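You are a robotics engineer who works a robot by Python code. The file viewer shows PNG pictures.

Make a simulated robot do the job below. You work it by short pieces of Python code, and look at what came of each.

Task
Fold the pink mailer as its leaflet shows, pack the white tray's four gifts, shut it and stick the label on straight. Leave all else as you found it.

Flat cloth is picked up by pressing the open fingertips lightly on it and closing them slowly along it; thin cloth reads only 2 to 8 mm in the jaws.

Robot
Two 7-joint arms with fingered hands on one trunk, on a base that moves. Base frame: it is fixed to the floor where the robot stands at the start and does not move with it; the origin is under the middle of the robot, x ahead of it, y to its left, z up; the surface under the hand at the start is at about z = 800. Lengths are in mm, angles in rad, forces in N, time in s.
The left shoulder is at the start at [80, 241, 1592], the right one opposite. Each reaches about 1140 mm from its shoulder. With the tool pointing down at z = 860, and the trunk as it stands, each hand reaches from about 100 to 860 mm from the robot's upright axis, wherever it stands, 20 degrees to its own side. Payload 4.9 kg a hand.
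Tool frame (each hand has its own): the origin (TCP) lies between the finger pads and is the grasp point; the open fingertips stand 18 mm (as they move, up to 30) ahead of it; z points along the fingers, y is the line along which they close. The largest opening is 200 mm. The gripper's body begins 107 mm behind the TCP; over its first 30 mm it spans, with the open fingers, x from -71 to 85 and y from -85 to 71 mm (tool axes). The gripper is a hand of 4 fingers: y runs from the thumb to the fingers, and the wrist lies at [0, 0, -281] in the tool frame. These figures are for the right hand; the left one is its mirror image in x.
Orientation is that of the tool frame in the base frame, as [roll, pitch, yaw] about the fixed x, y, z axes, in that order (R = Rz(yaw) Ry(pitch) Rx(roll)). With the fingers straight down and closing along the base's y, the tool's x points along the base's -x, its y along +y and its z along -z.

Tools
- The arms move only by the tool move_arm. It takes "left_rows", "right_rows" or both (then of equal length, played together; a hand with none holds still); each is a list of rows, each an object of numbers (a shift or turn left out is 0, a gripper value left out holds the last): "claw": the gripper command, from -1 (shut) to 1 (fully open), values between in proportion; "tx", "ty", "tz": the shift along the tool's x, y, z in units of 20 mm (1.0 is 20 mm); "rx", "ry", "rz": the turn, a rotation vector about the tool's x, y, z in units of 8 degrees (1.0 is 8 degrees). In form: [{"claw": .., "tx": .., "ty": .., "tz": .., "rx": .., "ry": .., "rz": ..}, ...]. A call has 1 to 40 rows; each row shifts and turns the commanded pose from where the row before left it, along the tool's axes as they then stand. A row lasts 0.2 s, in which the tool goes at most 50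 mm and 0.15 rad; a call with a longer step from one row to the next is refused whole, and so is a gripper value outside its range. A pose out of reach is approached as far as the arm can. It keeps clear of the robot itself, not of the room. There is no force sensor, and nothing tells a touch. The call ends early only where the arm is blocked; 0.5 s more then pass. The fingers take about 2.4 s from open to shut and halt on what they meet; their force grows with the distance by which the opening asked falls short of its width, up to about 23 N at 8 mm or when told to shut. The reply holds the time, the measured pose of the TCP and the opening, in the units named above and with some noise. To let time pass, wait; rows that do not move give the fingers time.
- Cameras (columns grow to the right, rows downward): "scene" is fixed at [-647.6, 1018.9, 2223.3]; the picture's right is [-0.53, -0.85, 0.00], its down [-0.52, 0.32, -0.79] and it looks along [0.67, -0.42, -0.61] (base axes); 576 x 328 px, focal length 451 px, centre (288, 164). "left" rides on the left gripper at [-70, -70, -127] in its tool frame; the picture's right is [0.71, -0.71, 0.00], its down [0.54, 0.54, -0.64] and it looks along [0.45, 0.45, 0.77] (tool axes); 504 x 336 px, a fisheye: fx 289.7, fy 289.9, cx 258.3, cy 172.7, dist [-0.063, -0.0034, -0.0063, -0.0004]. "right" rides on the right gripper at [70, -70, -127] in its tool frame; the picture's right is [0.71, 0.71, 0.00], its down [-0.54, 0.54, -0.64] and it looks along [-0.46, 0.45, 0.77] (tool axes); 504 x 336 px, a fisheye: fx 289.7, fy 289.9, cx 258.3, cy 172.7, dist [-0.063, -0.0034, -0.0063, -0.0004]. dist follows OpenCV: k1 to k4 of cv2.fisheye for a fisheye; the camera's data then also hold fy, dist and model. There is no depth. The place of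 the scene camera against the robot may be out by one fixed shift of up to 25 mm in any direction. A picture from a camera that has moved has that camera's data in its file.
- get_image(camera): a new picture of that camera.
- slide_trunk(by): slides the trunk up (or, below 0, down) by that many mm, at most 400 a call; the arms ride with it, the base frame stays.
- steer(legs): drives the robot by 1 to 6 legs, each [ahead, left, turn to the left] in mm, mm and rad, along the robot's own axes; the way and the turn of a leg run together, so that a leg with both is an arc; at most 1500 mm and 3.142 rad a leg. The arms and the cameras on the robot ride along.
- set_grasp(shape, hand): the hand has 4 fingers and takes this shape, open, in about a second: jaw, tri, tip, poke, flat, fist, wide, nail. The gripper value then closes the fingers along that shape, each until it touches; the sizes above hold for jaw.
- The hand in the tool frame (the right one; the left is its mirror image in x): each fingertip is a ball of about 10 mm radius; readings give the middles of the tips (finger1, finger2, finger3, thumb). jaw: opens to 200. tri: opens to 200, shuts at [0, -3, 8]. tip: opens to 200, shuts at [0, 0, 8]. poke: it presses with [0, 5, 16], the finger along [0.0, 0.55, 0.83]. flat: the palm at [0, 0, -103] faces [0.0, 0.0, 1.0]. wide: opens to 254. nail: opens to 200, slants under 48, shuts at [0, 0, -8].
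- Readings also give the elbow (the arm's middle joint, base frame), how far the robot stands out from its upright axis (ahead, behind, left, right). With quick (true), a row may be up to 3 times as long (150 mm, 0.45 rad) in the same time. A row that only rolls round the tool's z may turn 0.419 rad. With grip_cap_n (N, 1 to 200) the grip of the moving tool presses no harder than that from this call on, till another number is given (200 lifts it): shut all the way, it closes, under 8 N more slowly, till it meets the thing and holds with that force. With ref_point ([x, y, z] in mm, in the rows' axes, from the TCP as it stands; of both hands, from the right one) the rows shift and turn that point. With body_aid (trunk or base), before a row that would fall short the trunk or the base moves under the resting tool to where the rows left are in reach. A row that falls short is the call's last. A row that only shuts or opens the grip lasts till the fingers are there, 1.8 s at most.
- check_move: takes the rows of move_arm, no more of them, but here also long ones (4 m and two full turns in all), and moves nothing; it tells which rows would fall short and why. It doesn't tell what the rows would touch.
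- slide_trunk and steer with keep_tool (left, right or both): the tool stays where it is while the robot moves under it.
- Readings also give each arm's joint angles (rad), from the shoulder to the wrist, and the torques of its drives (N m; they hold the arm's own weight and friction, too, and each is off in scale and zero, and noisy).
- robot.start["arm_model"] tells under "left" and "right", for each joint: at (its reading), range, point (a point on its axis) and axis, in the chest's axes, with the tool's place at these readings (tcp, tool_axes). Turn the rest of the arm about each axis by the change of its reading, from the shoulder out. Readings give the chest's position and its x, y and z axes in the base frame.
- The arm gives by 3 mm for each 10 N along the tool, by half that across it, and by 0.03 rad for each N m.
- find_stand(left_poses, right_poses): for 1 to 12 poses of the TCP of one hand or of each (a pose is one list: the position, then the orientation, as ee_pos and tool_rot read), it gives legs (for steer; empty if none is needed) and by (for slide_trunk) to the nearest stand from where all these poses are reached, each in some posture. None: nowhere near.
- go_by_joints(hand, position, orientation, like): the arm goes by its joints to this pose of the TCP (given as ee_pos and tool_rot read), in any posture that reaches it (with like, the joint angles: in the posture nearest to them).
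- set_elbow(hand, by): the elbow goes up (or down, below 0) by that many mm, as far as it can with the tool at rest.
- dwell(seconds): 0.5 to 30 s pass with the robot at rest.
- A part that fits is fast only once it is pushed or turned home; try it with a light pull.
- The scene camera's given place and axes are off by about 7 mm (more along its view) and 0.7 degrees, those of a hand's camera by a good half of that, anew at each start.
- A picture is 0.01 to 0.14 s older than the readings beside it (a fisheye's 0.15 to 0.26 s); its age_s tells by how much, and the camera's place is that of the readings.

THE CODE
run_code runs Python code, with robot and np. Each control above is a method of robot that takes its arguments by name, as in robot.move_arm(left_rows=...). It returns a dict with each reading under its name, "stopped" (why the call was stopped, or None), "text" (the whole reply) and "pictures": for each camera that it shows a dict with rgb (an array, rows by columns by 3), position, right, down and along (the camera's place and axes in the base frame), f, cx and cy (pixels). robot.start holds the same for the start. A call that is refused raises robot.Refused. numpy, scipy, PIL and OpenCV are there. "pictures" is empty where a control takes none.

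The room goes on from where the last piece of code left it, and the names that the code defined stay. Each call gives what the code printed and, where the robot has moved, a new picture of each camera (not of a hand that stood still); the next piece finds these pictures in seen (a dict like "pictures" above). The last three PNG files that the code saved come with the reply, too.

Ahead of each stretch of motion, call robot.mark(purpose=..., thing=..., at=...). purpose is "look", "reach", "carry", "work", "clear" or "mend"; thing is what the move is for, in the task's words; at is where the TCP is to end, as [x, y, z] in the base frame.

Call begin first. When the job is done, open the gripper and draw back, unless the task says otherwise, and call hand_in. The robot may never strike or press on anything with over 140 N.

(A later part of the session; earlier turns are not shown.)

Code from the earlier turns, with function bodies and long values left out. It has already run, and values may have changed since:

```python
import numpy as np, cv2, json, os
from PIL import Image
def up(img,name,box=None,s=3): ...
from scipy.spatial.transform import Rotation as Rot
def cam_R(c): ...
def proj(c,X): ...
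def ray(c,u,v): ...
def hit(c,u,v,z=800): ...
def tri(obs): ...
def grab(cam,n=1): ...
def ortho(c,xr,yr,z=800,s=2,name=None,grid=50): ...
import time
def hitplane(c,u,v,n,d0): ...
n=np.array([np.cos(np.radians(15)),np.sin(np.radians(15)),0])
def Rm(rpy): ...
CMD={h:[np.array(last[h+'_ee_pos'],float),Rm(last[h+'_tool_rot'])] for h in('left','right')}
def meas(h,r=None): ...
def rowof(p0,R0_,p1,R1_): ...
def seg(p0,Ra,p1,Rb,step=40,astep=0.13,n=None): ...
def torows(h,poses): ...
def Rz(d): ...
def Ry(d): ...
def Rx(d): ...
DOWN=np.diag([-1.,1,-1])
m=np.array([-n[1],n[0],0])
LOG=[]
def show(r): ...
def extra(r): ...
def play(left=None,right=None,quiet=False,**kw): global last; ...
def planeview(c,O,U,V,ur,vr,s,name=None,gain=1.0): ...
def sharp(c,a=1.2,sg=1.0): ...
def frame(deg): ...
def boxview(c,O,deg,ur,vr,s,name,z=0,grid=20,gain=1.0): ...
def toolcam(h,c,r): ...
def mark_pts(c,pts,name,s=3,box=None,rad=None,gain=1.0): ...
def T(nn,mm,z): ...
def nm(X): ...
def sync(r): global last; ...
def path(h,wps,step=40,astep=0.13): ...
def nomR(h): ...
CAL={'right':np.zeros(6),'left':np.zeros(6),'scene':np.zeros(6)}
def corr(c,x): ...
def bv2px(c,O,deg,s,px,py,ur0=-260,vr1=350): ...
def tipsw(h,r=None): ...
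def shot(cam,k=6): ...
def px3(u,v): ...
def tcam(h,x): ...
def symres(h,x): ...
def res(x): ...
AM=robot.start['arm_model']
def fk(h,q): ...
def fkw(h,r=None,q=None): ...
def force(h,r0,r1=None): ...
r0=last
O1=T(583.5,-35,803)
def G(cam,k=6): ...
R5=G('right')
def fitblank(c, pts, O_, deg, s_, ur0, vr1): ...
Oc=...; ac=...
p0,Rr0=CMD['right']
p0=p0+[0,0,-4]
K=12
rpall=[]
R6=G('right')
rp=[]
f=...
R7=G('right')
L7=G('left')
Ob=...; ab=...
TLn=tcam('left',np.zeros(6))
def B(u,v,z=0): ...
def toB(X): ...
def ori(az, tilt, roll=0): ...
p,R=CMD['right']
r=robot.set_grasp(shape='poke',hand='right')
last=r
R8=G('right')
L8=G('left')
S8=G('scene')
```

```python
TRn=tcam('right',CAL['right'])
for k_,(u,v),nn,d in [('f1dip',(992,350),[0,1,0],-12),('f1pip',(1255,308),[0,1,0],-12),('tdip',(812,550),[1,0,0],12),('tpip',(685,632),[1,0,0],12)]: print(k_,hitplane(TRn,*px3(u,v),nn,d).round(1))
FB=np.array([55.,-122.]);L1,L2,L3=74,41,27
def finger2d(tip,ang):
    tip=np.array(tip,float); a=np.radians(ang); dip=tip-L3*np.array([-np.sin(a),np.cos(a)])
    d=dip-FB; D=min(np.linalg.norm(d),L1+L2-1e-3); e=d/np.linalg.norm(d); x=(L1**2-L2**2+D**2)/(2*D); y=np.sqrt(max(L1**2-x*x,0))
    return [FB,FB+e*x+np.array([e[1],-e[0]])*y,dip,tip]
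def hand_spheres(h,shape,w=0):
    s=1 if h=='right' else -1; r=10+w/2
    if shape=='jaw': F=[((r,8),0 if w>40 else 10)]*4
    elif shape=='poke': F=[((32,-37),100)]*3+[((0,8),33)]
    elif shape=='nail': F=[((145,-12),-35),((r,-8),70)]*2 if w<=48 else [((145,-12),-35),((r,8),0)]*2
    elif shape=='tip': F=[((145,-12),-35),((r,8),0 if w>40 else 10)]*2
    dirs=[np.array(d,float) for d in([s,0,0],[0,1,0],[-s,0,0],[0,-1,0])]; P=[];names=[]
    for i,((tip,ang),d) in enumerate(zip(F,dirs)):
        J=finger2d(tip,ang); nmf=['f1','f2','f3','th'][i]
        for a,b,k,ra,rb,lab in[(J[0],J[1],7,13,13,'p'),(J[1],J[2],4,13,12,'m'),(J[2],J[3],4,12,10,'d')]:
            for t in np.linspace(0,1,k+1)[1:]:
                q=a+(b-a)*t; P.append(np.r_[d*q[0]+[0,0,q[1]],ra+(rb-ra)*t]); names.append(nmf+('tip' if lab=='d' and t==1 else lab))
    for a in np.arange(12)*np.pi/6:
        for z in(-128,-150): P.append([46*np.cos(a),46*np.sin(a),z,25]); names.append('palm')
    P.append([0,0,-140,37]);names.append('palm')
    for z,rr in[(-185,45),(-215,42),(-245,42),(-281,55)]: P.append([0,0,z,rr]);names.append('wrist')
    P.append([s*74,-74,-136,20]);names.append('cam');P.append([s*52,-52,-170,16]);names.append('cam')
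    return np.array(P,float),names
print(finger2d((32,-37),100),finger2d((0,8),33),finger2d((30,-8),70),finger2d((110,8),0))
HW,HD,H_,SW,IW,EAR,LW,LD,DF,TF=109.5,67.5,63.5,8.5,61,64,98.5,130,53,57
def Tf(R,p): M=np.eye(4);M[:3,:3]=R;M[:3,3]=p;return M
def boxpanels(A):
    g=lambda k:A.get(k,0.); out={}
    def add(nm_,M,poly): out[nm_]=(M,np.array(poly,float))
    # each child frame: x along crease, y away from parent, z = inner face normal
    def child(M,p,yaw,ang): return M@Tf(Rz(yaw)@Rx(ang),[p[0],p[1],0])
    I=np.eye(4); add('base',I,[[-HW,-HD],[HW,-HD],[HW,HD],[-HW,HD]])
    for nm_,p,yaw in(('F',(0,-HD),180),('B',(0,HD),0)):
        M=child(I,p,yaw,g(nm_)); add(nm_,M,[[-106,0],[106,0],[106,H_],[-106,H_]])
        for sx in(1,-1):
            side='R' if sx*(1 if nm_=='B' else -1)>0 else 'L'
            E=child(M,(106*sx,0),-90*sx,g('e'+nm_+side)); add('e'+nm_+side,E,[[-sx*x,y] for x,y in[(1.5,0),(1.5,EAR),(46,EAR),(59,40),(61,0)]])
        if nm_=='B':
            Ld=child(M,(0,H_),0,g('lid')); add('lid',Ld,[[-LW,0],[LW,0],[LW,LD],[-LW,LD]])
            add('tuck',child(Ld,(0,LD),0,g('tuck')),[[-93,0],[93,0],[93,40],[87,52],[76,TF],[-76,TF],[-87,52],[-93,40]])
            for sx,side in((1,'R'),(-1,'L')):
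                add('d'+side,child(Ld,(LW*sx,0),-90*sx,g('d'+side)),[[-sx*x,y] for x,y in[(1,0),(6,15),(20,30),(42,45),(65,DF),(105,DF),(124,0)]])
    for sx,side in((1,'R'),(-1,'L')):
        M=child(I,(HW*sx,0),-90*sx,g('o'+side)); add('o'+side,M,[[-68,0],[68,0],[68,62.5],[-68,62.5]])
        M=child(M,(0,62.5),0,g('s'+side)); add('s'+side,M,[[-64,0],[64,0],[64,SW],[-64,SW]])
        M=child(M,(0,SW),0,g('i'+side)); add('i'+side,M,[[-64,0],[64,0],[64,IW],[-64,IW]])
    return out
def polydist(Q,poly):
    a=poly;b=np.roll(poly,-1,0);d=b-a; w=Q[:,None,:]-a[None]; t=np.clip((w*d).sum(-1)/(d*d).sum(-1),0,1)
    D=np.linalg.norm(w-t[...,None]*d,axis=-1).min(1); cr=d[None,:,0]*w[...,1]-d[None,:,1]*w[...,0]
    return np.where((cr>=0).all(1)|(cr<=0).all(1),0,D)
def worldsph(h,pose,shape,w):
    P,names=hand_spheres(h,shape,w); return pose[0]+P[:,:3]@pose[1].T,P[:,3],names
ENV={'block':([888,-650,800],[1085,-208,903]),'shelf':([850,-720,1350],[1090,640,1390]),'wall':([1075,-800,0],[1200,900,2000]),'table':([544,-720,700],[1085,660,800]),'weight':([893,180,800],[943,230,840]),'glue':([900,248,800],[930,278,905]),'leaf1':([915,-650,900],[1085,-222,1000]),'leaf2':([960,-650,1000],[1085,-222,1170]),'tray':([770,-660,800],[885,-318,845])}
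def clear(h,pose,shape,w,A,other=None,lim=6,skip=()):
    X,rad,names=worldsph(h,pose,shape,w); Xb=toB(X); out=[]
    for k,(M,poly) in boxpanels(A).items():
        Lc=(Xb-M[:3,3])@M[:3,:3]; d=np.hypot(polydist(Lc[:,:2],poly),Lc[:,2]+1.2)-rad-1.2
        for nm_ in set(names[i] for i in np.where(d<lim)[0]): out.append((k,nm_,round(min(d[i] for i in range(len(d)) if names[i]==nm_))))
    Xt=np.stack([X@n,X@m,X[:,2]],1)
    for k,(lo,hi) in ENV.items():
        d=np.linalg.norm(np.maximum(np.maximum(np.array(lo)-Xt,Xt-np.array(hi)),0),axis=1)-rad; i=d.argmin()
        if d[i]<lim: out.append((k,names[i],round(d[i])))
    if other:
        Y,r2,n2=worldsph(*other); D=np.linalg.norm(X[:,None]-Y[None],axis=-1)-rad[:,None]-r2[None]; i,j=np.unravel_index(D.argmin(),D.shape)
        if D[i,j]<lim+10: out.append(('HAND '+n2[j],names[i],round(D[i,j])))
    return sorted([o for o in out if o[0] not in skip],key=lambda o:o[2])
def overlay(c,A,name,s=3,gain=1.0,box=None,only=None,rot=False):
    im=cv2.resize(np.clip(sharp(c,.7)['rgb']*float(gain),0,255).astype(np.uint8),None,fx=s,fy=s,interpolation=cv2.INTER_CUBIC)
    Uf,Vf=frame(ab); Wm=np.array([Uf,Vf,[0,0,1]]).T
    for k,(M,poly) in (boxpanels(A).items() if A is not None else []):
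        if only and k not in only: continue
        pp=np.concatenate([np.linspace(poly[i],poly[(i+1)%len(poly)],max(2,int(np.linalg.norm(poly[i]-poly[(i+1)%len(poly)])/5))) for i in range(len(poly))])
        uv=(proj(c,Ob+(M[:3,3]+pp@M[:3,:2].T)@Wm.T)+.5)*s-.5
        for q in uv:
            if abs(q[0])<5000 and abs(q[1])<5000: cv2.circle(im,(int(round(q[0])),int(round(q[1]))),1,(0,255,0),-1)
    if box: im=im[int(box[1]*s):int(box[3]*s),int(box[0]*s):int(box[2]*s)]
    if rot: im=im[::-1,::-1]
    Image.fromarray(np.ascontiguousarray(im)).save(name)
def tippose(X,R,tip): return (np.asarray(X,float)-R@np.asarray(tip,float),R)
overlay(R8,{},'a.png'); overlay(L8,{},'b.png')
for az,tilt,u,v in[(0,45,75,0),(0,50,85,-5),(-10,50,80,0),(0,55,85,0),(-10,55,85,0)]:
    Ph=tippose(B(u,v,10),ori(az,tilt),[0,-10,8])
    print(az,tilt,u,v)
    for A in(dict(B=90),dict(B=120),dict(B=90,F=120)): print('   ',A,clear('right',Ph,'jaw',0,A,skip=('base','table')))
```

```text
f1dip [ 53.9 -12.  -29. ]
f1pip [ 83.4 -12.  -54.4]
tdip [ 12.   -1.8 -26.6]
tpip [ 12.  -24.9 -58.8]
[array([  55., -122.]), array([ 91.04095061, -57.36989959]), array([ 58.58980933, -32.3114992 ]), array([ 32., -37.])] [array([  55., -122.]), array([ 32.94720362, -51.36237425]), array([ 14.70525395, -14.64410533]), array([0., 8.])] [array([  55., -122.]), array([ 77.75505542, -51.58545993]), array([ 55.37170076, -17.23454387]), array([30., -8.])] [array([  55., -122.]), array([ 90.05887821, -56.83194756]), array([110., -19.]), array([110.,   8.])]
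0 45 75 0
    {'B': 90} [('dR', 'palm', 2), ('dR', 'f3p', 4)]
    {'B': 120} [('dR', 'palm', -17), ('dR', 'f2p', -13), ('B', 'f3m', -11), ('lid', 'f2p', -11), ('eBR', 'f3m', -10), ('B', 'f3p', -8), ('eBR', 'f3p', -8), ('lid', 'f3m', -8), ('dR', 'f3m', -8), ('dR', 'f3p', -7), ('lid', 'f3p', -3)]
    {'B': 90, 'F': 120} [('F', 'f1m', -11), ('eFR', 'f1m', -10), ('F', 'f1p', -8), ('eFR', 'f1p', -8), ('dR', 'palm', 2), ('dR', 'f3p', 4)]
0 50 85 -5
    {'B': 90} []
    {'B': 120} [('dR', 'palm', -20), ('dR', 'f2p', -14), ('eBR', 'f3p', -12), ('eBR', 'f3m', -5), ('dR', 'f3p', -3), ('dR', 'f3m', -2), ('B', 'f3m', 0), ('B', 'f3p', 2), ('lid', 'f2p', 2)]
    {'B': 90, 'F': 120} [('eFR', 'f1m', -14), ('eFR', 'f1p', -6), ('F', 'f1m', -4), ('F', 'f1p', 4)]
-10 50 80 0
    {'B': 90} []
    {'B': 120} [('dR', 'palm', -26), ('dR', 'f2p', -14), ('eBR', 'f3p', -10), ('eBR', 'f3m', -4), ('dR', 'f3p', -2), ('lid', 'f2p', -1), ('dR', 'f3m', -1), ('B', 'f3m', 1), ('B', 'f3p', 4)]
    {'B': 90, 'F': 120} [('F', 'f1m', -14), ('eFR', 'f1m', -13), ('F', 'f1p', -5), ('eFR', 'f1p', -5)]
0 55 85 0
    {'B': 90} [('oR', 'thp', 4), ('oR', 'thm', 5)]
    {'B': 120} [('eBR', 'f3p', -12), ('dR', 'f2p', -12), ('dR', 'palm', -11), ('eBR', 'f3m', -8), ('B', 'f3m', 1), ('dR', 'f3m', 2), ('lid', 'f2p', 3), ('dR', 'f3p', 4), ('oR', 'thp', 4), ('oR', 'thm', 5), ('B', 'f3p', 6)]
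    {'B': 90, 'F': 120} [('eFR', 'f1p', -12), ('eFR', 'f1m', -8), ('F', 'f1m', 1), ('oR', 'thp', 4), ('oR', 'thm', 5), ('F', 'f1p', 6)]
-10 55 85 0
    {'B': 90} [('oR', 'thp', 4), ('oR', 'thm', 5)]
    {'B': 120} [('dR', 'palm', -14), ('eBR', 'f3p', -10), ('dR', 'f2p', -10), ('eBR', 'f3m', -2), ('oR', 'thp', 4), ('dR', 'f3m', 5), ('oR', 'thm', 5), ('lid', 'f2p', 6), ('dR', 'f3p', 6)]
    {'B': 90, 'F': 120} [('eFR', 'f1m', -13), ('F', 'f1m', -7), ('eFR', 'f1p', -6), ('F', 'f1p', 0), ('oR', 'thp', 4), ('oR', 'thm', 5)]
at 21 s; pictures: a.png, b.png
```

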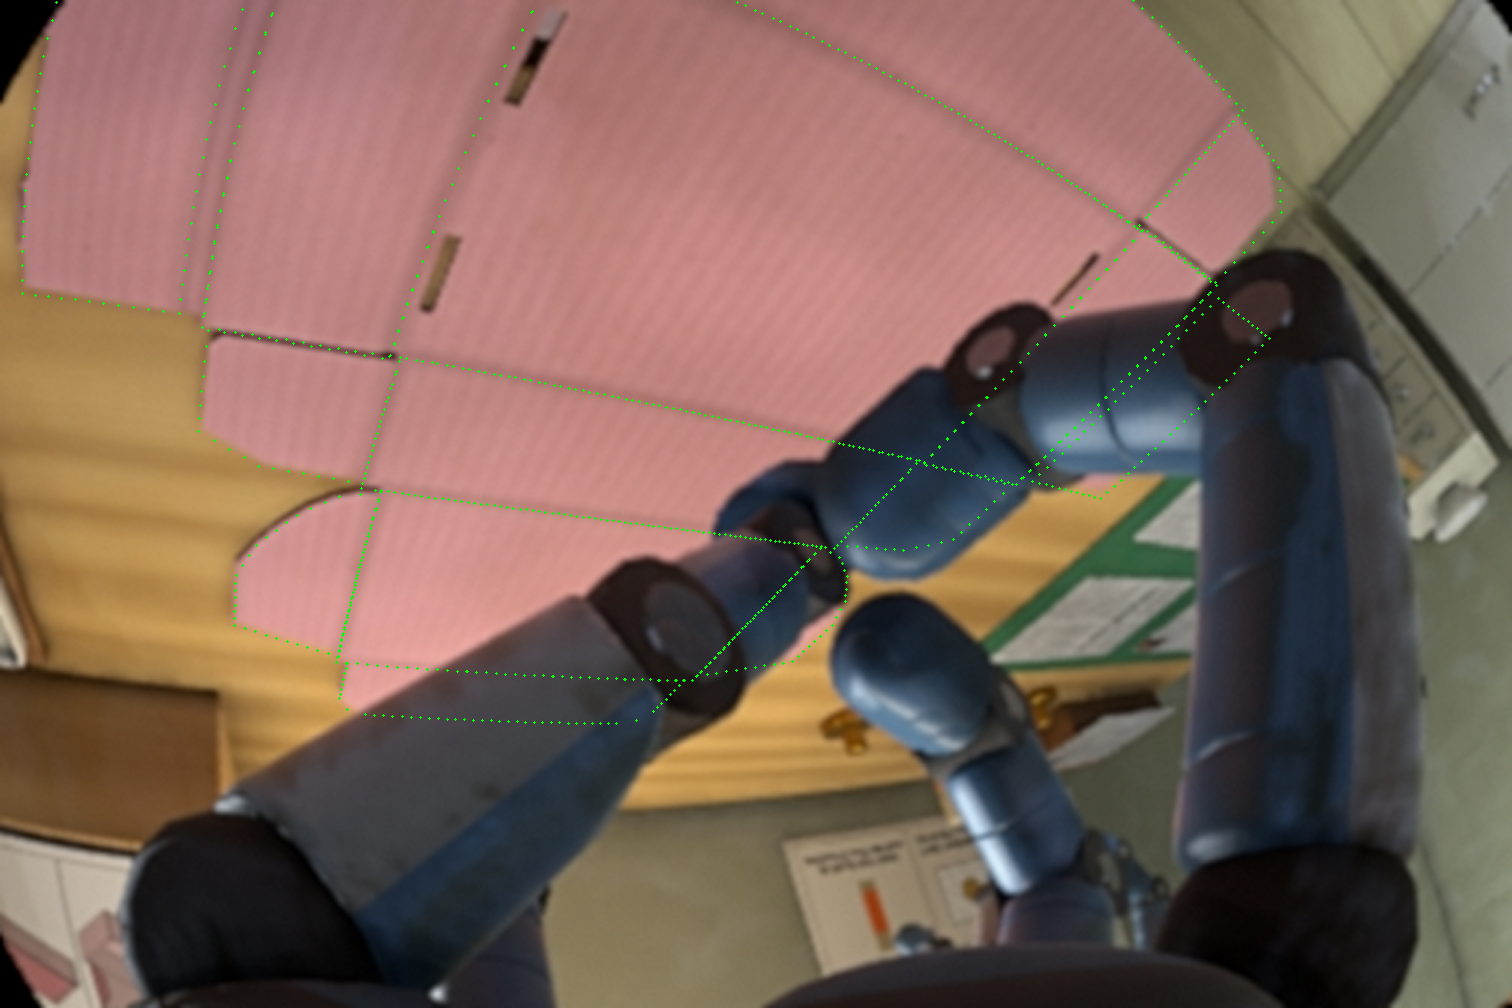

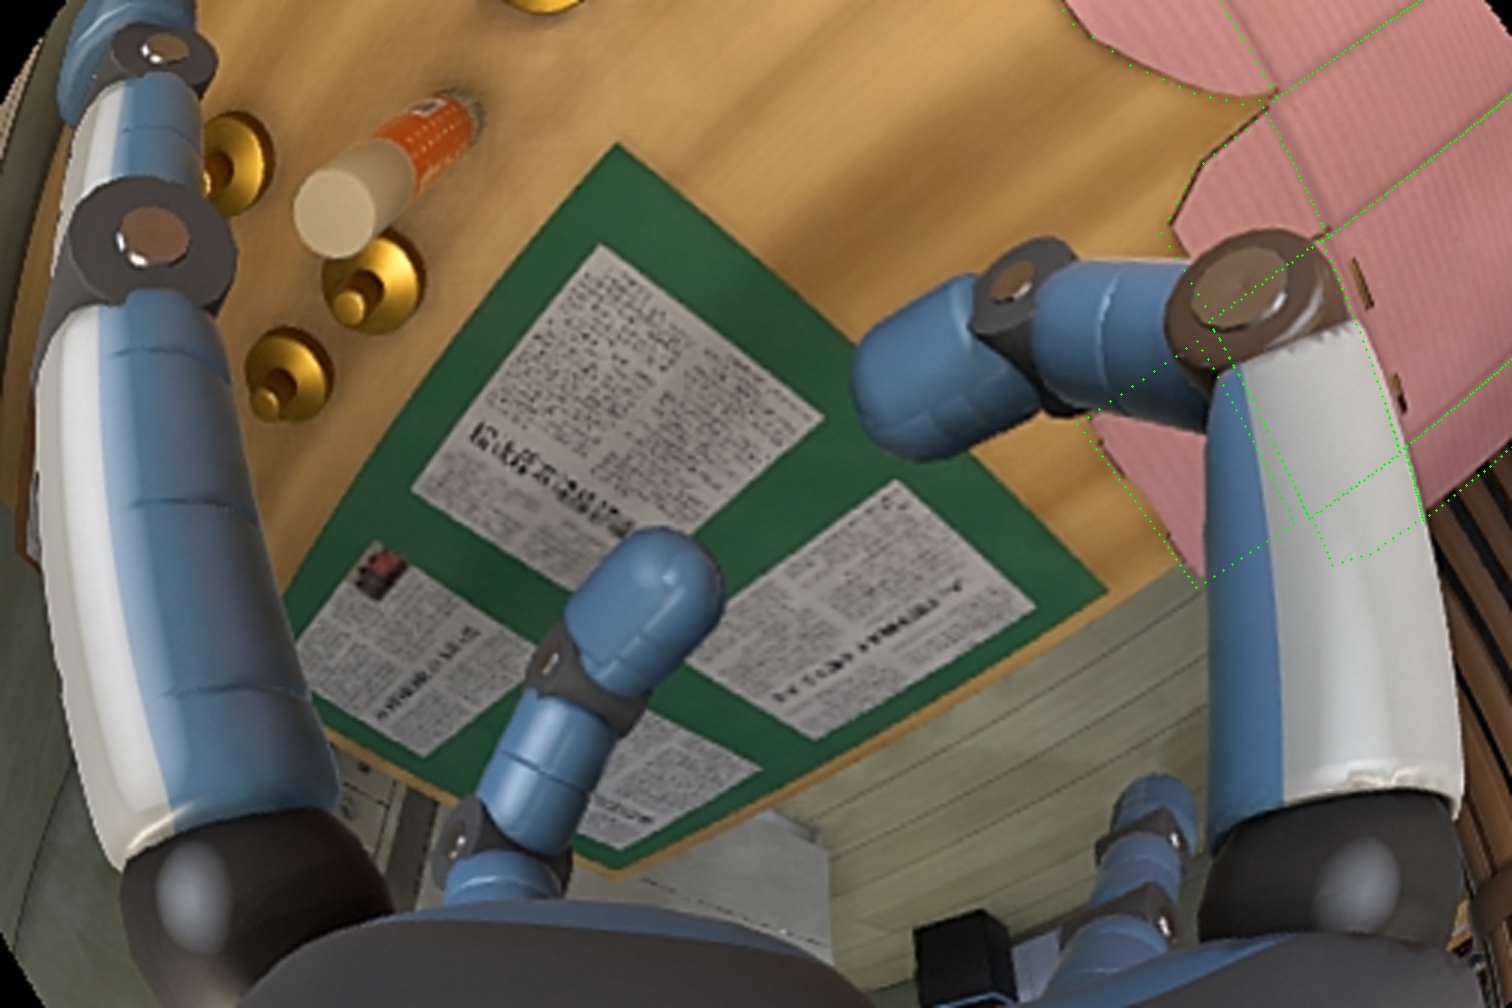

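```python
from functools import lru_cache
@lru_cache(None)
def HS(h,shape,w): return hand_spheres(h,shape,w)
def mindist(h,pose,shape,w,PAN,skip=('base',),mask=None):
    P,names=HS(h,shape,w); Xb=toB(pose[0]+P[:,:3]@pose[1].T); rad=P[:,3]; best=1e9
    if mask is not None: Xb=Xb[mask];rad=rad[mask]
    for pan in PAN:
        for k,(M,poly) in pan.items():
            if k in skip: continue
            Lc=(Xb-M[:3,3])@M[:3,:3]; best=min(best,(np.hypot(polydist(Lc[:,:2],poly),Lc[:,2]+1.2)-rad-1.2).min())
    return best
def holdpose(h,shape,w,u,v,az,tilt,roll,z=10):
    R=ori(az,tilt,roll); P,names=HS(h,shape,w); ti=[i for i,k in enumerate(names) if k.endswith('tip')]
    Z=(P[ti,:3]@R.T)[:,2]; low=[t for t,zz in zip(ti,Z) if zz<Z.min()+0.5]
    return tippose(B(u,v,z),R,P[low,:3].mean(0))
import itertools
def search(h,shape,As,us,vs,azs,tilts,rolls,top=6,w=0):
    PAN=[boxpanels(A) for A in As]; P,names=HS(h,shape,w); mask=np.array([not(k.endswith('tip') or k.endswith('d')) for k in names]); out=[]
    for x in itertools.product(us,vs,azs,tilts,rolls):
        out.append((round(mindist(h,holdpose(h,shape,w,*x),shape,w,PAN,skip=(),mask=mask),1),x))
    out.sort(key=lambda o:-o[0]); print(shape,As); [print('   ',o) for o in out[:top]]
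t0=time.time()
search('right','poke',[dict(B=125)],[30,70],[-25,-15],[-90,-70,-50],[40,50,55],[0])
search('right','jaw',[dict(B=125)],[30,70],[-25,-15],[-90,-70,-50],[40,50,55],[0,45])
search('right','jaw',[dict(B=92,F=120)],[40,70,95],[5,15,25],[-45,-30,-15,0],[15,30,45,55],[0,45])
search('right','jaw',[dict(B=120,F=92)],[70,95],[-25,-15],[-45,-30,-15,0],[30,45,55],[0,45])
print(time.time()-t0)
```

```text
poke [{'B': 125}]
    (np.float64(-6.2), (30, -25, -90, 55, 0))
    (np.float64(-6.2), (30, -25, -70, 55, 0))
    (np.float64(-6.2), (70, -25, -90, 55, 0))
    (np.float64(-6.2), (70, -25, -70, 55, 0))
    (np.float64(-6.4), (30, -25, -50, 55, 0))
    (np.float64(-6.4), (70, -25, -50, 55, 0))
jaw [{'B': 125}]
    (np.float64(12.6), (30, -25, -90, 50, 45))
    (np.float64(12.6), (30, -25, -70, 50, 45))
    (np.float64(12.6), (30, -15, -90, 50, 45))
    (np.float64(12.6), (30, -15, -70, 50, 45))
    (np.float64(12.6), (70, -25, -90, 50, 45))
    (np.float64(12.6), (70, -25, -70, 50, 45))
jaw [{'B': 92, 'F': 120}]
    (np.float64(5.4), (95, 5, 0, 55, 45))
    (np.float64(3.5), (95, 15, 0, 55, 45))
    (np.float64(2.7), (95, 5, 0, 45, 45))
    (np.float64(2.3), (95, 25, -45, 30, 0))
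    (np.float64(1.8), (95, 25, -15, 45, 45))
    (np.float64(1.3), (70, 25, -45, 30, 0))
jaw [{'B': 120, 'F': 92}]
    (np.float64(-6.4), (95, -15, 0, 55, 0))
    (np.float64(-9.8), (95, -15, -30, 55, 0))
    (np.float64(-9.9), (70, -25, -30, 55, 45))
    (np.float64(-9.9), (95, -25, -30, 55, 45))
    (np.float64(-9.9), (95, -25, 0, 55, 45))
    (np.float64(-11.2), (70, -25, -30, 45, 45))
2.0817503929138184
at 21 s; pictures: none, as the robot has not moved
```

```python
def ik(h,p,R,q0,r=None,dz=0):
    r=r or last; Cx=np.array(r['chest axes']).T; cp=np.array(r['chest position'])+[0,0,dz]
    off=fkw(h,r)[0]-np.array(r[h+'_ee_pos'])
    pt=Cx.T@(p+off-cp); Rt=Cx.T@R; q=np.array(q0,float); rg=np.array(AM[h]['range'])
    for it in range(60):
        P_,R_,pts,axs=fk(h,q); e=np.r_[(pt-P_)/300,Rot.from_matrix(Rt@R_.T).as_rotvec()]
        if np.linalg.norm(e)<1e-4: break
        J=np.r_[np.cross(axs,P_-pts).T/300,axs.T]; dq=J.T@np.linalg.solve(J@J.T+1e-3*np.eye(6),e)
        q=np.clip(q+dq*min(1,0.3/np.abs(dq).max()),rg[:,0],rg[:,1])
    return q,np.linalg.norm(e[:3])*300,np.degrees(np.linalg.norm(e[3:])),cp+pts@Cx.T
def simik(h,poses,dz=0,every=1):
    q=last[h+'_joint angles']
    for i,ps in enumerate(poses):
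        q,e,ea,pts=ik(h,ps[0],ps[1],q,dz=dz)
        if i%every==0 or i==len(poses)-1: print(i,q.round(2),round(e,1),round(ea,1),'elbow',nm(pts[3]).round(),'wrist',nm(pts[5]).round())
NT=[0,30,-8]
def lidpose(phi,rad,tilt,u=-55,off=10):
    a=np.radians(phi); X=B(u,HD+rad*np.cos(a)+off*np.sin(a),rad*np.sin(a)-off*np.cos(a))
    return tippose(X,ori(90,tilt,180),NT)
Pn=tippose(B(-55,318+15,7+10),ori(90,7,180),NT)
lp=path('left',[(Pn[0]+[0,0,130]-n*40,Pn[1]),Pn],40,0.14)
for dz in(-110,-140):
    print(dz); simik('left',lp+[lidpose(f,228,7-f*0.35) for f in range(10,111,10)],dz,4)
print([clear('left',q,'nail',40,{},lim=15) for q in lp])
Ph=holdpose('right','jaw',0,30,-20,-70,50,45)
print(clear('right',Ph,'jaw',0,dict(B=120),lim=15)); simik('right',path('right',[Ph]),-120,4)
```

```text
-110
0 [ 0.05  0.44  0.01  1.57  0.   -2.01  1.38] 3.3 0.7 elbow [ 410.  190. 1095.] wrist [ 801.  212. 1233.]
4 [ 0.05  0.5  -0.14  1.47  0.1  -2.01  1.03] 2.4 0.5 elbow [ 434.  184. 1109.] wrist [ 828.  143. 1231.]
8 [ 0.01  0.59 -0.26  1.33  0.2  -1.99  0.66] 0.0 0.0 elbow [ 465.  169. 1133.] wrist [ 856.   67. 1229.]
12 [-0.05  0.69 -0.35  1.09  0.27 -1.86  0.35] 0.0 0.0 elbow [ 496.  148. 1162.] wrist [ 885.    6. 1194.]
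16 [-0.04  0.61 -0.38  1.02  0.23 -1.66  0.34] 0.0 0.0 elbow [ 470.  149. 1138.] wrist [ 859.    8. 1109.]
20 [ 0.05  0.35 -0.43  1.75  0.09 -1.9   0.38] 0.0 0.0 elbow [ 373.  170. 1075.] wrist [ 721.   12. 1236.]
24 [ 0.08 -0.03 -0.51  2.3  -0.19 -1.87  0.31] 0.0 0.0 elbow [ 205.  160. 1033.] wrist [ 516.   19. 1269.]
26 [ 0.03 -0.34 -0.51  2.46 -0.36 -1.62  0.27] 0.0 0.0 elbow [  67.  156. 1048.] wrist [ 410.   22. 1240.]
-140
0 [ 0.06  0.46  0.    1.61  0.01 -2.01  1.39] 21.4 4.4 elbow [ 420.  191. 1070.] wrist [ 801.  212. 1234.]
4 [ 0.29  0.57 -0.5   1.51  0.33 -2.01  1.19] 11.1 2.3 elbow [ 448.  236. 1094.] wrist [ 828.  143. 1231.]
8 [ 0.27  0.7  -0.71  1.37  0.52 -1.98  0.87] 0.0 0.0 elbow [ 490.  235. 1129.] wrist [ 856.   67. 1229.]
12 [ 0.17  0.79 -0.79  1.14  0.6  -1.85  0.53] 0.0 0.0 elbow [ 522.  205. 1159.] wrist [ 885.    6. 1194.]
16 [ 0.18  0.7  -0.83  1.1   0.53 -1.66  0.51] 0.0 0.0 elbow [ 494.  204. 1129.] wrist [ 859.    8. 1109.]
20 [ 0.4   0.51 -0.93  1.79  0.34 -1.92  0.61] 0.0 0.0 elbow [ 416.  241. 1073.] wrist [ 721.   12. 1236.]
24 [ 0.74  0.05 -1.21  2.34 -0.14 -1.97  0.37] 0.0 0.0 elbow [ 236.  176. 1006.] wrist [ 516.   19. 1269.]
26 [ 0.63 -0.51 -0.95  2.51 -0.47 -1.59 -0.04] 0.0 0.0 elbow [  42.   37. 1049.] wrist [ 410.   22. 1240.]
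[[], [], [], [], [], [], [], [], [], [], [], [], [], [], [], [('table', 'f2tip', 10), ('tuck', 'f2tip', 12), ('tuck', 'thtip', 14), ('tuck', 'f1tip', 15)]]
[('base', 'thtip', 0), ('base', 'f1tip', 0), ('base', 'thd', 3), ('base', 'f1d', 3), ('table', 'f1tip', 3), ('base', 'f2tip', 11), ('base', 'f3tip', 11), ('base', 'thm', 13), ('base', 'f1m', 13), ('F', 'f1m', 15)]
0 [-0.35 -0.21 -0.    2.19  0.26 -1.63 -0.84] 0.0 0.0 elbow [ 130. -320. 1025.] wrist [ 501. -187. 1153.]
4 [-0.36 -0.48 -0.18  2.11 -0.19 -0.87 -0.58] 0.0 0.0 elbow [  18. -355. 1056.] wrist [ 377. -148. 1042.]
5 [-0.3  -0.52 -0.26  2.04 -0.38 -0.69 -0.45] 0.0 0.0 elbow [-1.000e+00 -3.470e+02  1.062e+03] wrist [ 351. -135. 1008.]
at 21 s; pictures: none, as the robot has not moved
```

```python
def upd(r):
    global last
    last=r; LOG.append(r); extra(r)
    if r['stopped']: print('STOPPED',r['stopped'])
def two(lp,rp):
    N_=max(len(lp),len(rp)); return lp,rp
def smooth(h,wps,step=40,astep=0.13,N_=None,claw=None,rnd=True):
    # flowing path through waypoints (positions by a chord-length spline, turns by slerp)
    from scipy.interpolate import PchipInterpolator
    from scipy.spatial.transform import Slerp
    Ps=[CMD[h][0]]+[np.asarray(w[0],float) for w in wps]; Rs=[CMD[h][1]]+[w[1] for w in wps]
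    d=[max(np.linalg.norm(Ps[i+1]-Ps[i])/step,Rot.from_matrix(Rs[i].T@Rs[i+1]).magnitude()/astep,1e-3) for i in range(len(wps))]
    t=np.r_[0,np.cumsum(d)]; fp=PchipInterpolator(t,np.array(Ps)); fr=Slerp(t,Rot.from_matrix(np.array(Rs)))
    k=max(int(np.ceil(t[-1])),N_ or 1)
    while True:
        ts=np.linspace(0,t[-1],k+1); X=fp(ts)
        if np.linalg.norm(np.diff(X,axis=0),axis=1).max()<49: break
        k+=1
    ts[-1]=t[-1]; out=[(X[i],fr(ts[i]).as_matrix()) for i in range(1,k+1)]
    if claw is not None: out[0]=out[0]+(claw,)
    return out
def both(lw,rw,lclaw=None,rclaw=None,**kw):
    a=smooth('left',lw,claw=lclaw,**kw); b=smooth('right',rw,claw=rclaw,**kw); N_=max(len(a),len(b))
    return smooth('left',lw,claw=lclaw,N_=N_,**kw),smooth('right',rw,claw=rclaw,N_=N_,**kw)
def resync(*hs):
    for h in hs: CMD[h]=list(meas(h))
robot.mark(purpose='reach',thing='lid and base of the mailer',at=Pn[0].round().tolist())
upd(robot.set_grasp(shape='jaw',hand='right'))
upd(robot.slide_trunk(by=-70,keep_tool='both')); show(last); resync('left','right')
Pn=tippose(B(-55,318+15,7+8),ori(90,7,180),NT)
Ph_=(Ph[0]+[0,0,9],Ph[1])
lp,rp=both([(Pn[0]+[0,0,120]-n*40,Pn[1]),Pn],[(Ph[0]+[0,0,85],ori(-50,40,30)),Ph_],rclaw=-1)
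print(len(lp))
for i,(a,b) in enumerate(zip(lp,rp)):
    w=int(max(0,200-17*i)); c1=clear('left',a,'nail',40,{},lim=10); c2=clear('right',b,'jaw',w,{},other=('left',a,'nail',40),lim=8)
    if c1 or c2: print(i,c1,c2)
print(robot.check_move(left_rows=torows('left',lp),right_rows=torows('right',rp))['text'])
```

```text
left [710.7 426.7 952. ] err [-2.5 -2.5  2. ] [ 0.2 -0.  -0. ] w 39.7 nail q [ 0.07  0.39  0.02  1.54 -0.01 -1.93  1.49]
right [573.5  57.6 908.6] err [-1.9 -1.7  0.6] [-0.2  0.   0. ] w 199.2 jaw q [-0.35 -0.17  0.04  2.07  0.32 -1.67 -0.9 ]
t 23.8 stopped None
17
16 [('table', 'f2tip', 8)] []
every row is in reach
left fingertips at the last pose, as now bent (base frame): [[889.0, 99.0, 824.0], [885.0, 245.0, 818.0], [823.0, 381.0, 827.0], [827.0, 232.0, 825.0]]
right fingertips at the last pose, as now bent (base frame): [[481.0, 123.0, 769.0], [563.0, 177.0, 888.0], [648.0, 48.0, 887.0], [565.0, -7.0, 768.0]]
at 24 s; pictures: scene, right
```

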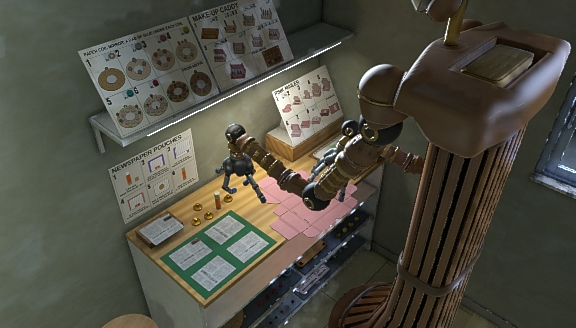

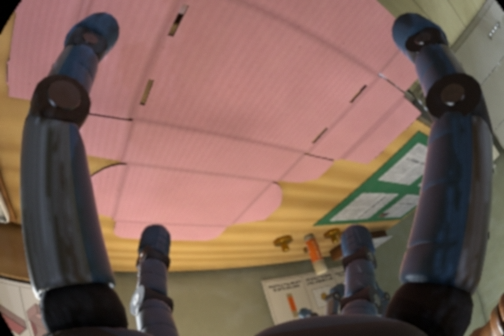

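```python
r=play(left=lp,right=rp); rfree=r
print(r['right_fingertips'],toB(tipsw('right')).round(1),toB(tipsw('left')).round(1))
L9=G('left');R9=G('right'); overlay(L9,{},'a.png'); overlay(R9,{},'b.png')
```

```text
>> left hand out of reach, approached as far as the arm can: row 17 (row 17: the arm is stretched; short by 8.0 mm and 0.0 rad)
  >> left joints allow a turn about the tool's z of: [3.142, -2.793]
  >> right joints allow a turn about the tool's z of: [0.524, -3.491]
left [855.2 235.7 821.3] err [ 1.  -2.2  7.6] [ 0.  -0.1  0.1] w 39.7 nail q [-0.2   0.98 -0.3   0.17  0.31 -1.26  0.22]
right [558.3  81.1 839.5] err [-0.3  0.6  6.9] [-0.4 -0.   0.1] w 73.1 jaw q [-0.2  -0.51 -0.3   1.94 -0.38 -0.6  -0.49]
t 28.2 stopped None
[[40.4, 3.9, 7.2], [-0.3, 45.8, 7.6], [-50.3, 0.4, 8.6], [-0.2, -40.2, 5.6]] [[  4.4 -42.9  11.9]
 [ -9.7  -7.6  56.3]
 [ 52.6  18.3  58.6]
 [ 61.6 -24.9  11.5]] [[  91.8  304.3   29.5]
 [ -52.6  333.7   22.2]
 [-198.8  304.6   32.1]
 [ -52.3  273.9   30. ]]
at 28 s; pictures: scene, right, left, a.png, b.png
```

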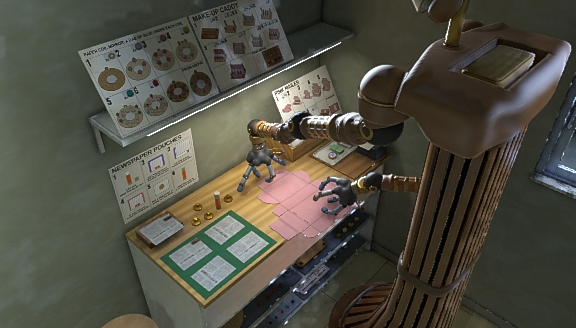

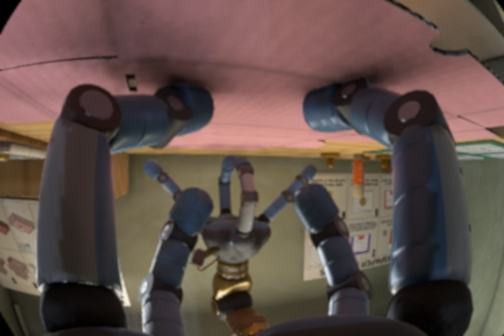

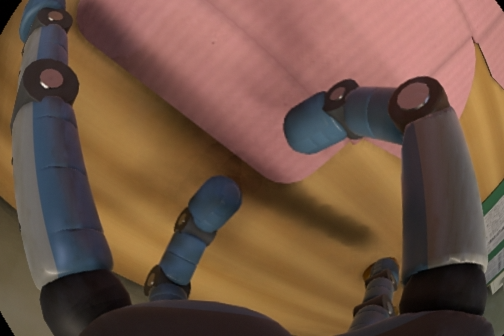

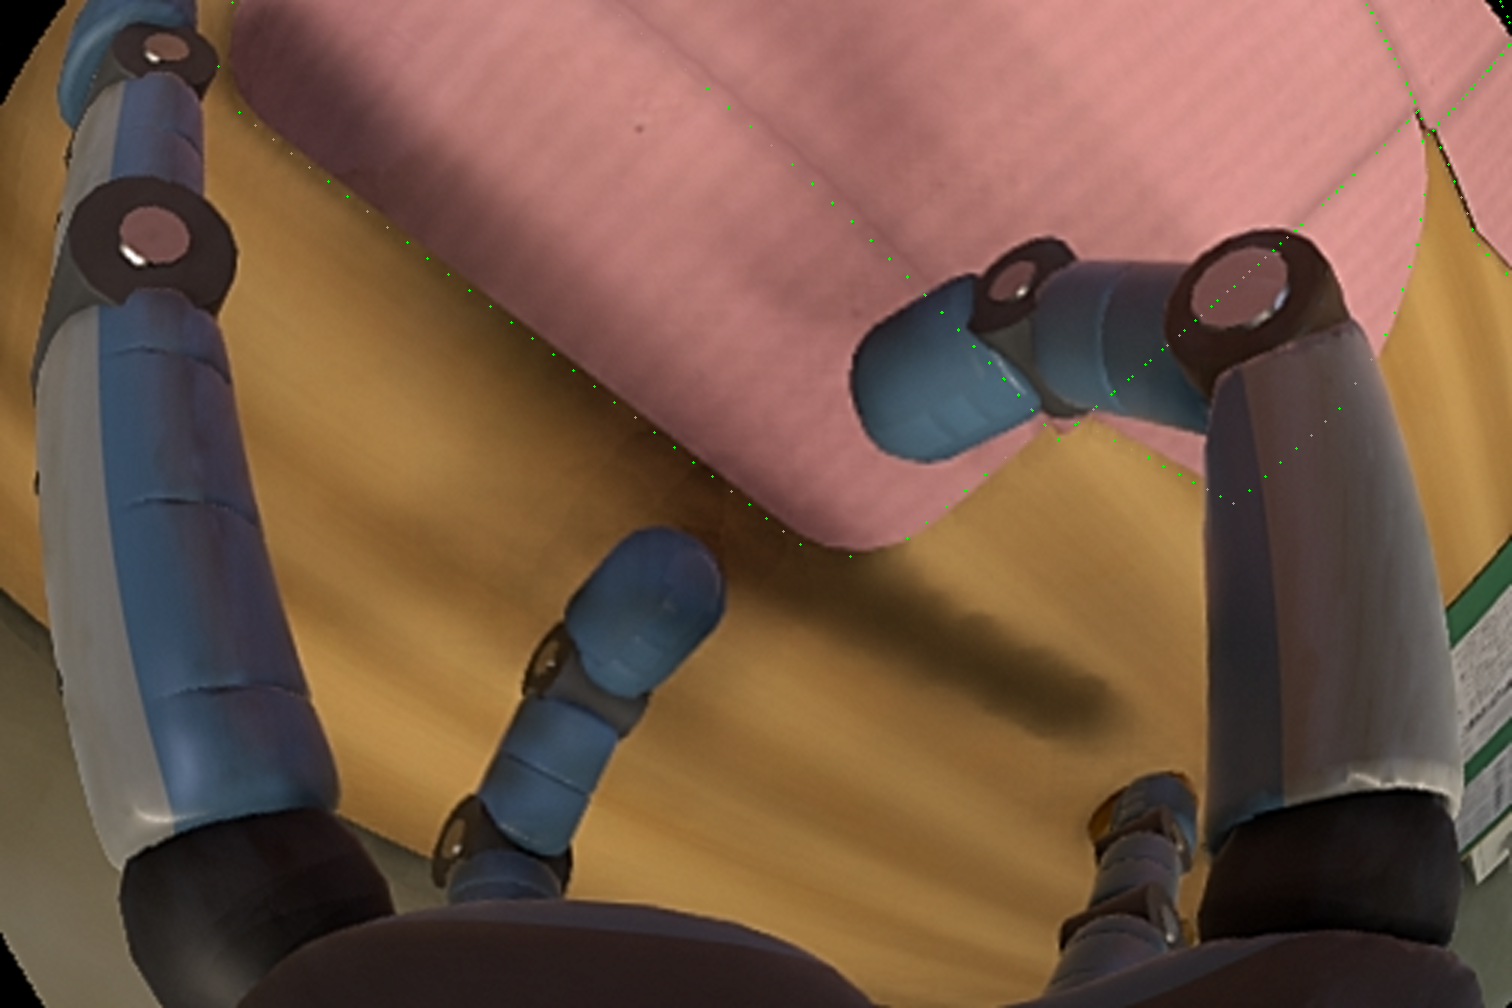

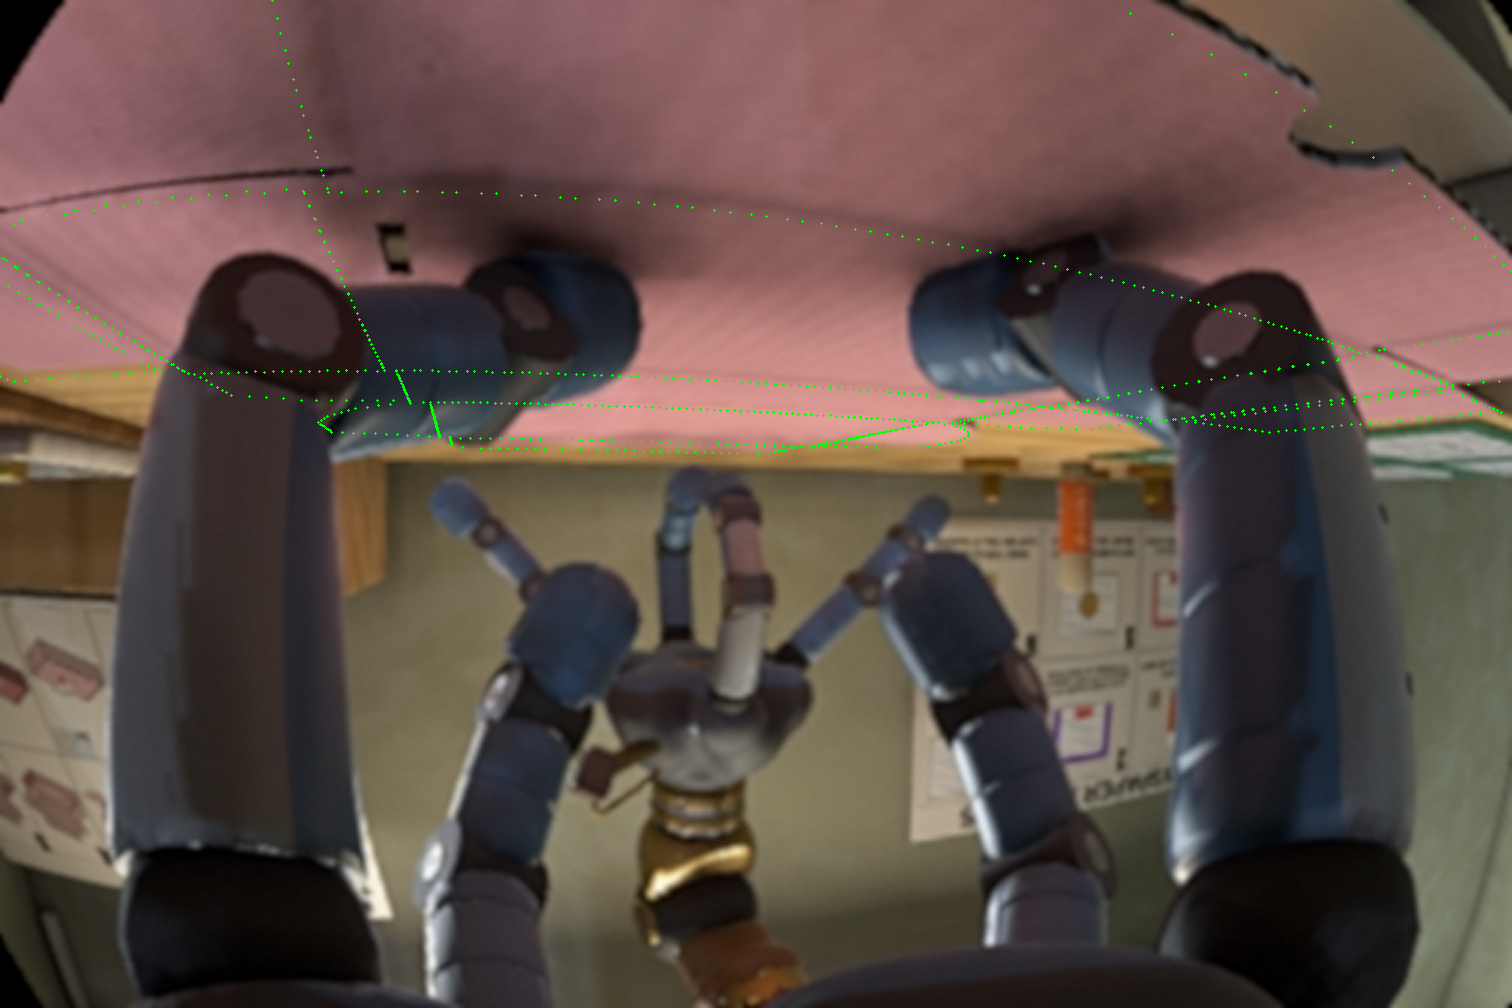

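```python
print(last['right_joint torques'],last['chest position'],last['trunk travel left (down, up)'])
robot.mark(purpose='reach',thing='lid and base of the mailer',at=Pn[0].round().tolist())
r=play(right=[(CMD['right'][0]+[0,0,12],CMD['right'][1],-1)]); print(r['right_fingertips'],r['right_joint torques'])
upd(robot.slide_trunk(by=-45,keep_tool='both')); show(last); print(last['right_fingertips'],last['right_joint torques'])
print(toB(tipsw('right')).round(1),toB(tipsw('left')).round(1))
L9=G('left');R9=G('right'); overlay(L9,{},'a.png'); overlay(R9,{},'b.png',rot=True)
```

```text
[-0.67, -4.04, 1.58, 9.54, 0.62, -0.11, -0.31] [119.1, -31.9, 1520.9] [-540.0, 300.0]
  >> right joints allow a turn about the tool's z of: [0.524, -3.491]
left [858.  236.5 820.7] err [ 3.8 -1.4  7. ] [ 0.  -0.1  0.1] w 39.7 nail q [-0.2   0.98 -0.3   0.17  0.3  -1.26  0.22]
right [559.5  82.5 845.4] err [0.9 2.  0.8] [0.1 0.2 0.1] w 31.0 jaw q [-0.21 -0.51 -0.3   1.95 -0.37 -0.6  -0.5 ]
t 29.6 stopped None
[[22.8, -0.2, 7.8], [0.5, 24.1, 7.4], [-29.7, 0.1, 8.9], [-0.6, -24.6, 7.4]] [0.09, -1.82, 1.6, 16.69, -0.17, 1.41, -0.54]
  >> left hand out of reach, approached as far as the arm can: row 1
left [858.2 236.3 821.1] err [ 4.  -1.6  7.4] [ 0.  -0.1  0.1] w 39.7 nail q [-0.22  1.06 -0.29  0.02  0.32 -1.2   0.2 ]
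right [559.3  82.4 845.4] err [0.7 1.9 0.8] [0.2 0.1 0.1] w 0.1 jaw q [-0.21 -0.52 -0.3   1.97 -0.36 -0.62 -0.5 ]
t 30.9 stopped None
[[10.6, 0.7, 11.3], [-1.4, 11.1, 11.7], [-13.1, -0.2, 9.6], [-0.8, -10.2, 11.3]] [0.42, -1.26, 1.62, 15.88, -0.34, 1.54, -0.48]
[[ 19.8 -19.3  29.8]
 [ 17.3  -9.   41.7]
 [ 33.1  -4.7  43.2]
 [ 34.5 -13.6  30. ]] [[  91.9  307.3   29.3]
 [ -52.5  336.8   22. ]
 [-198.7  307.6   31.9]
 [ -52.2  277.    29.8]]
at 33 s; pictures: scene, right, a.png, b.png
```

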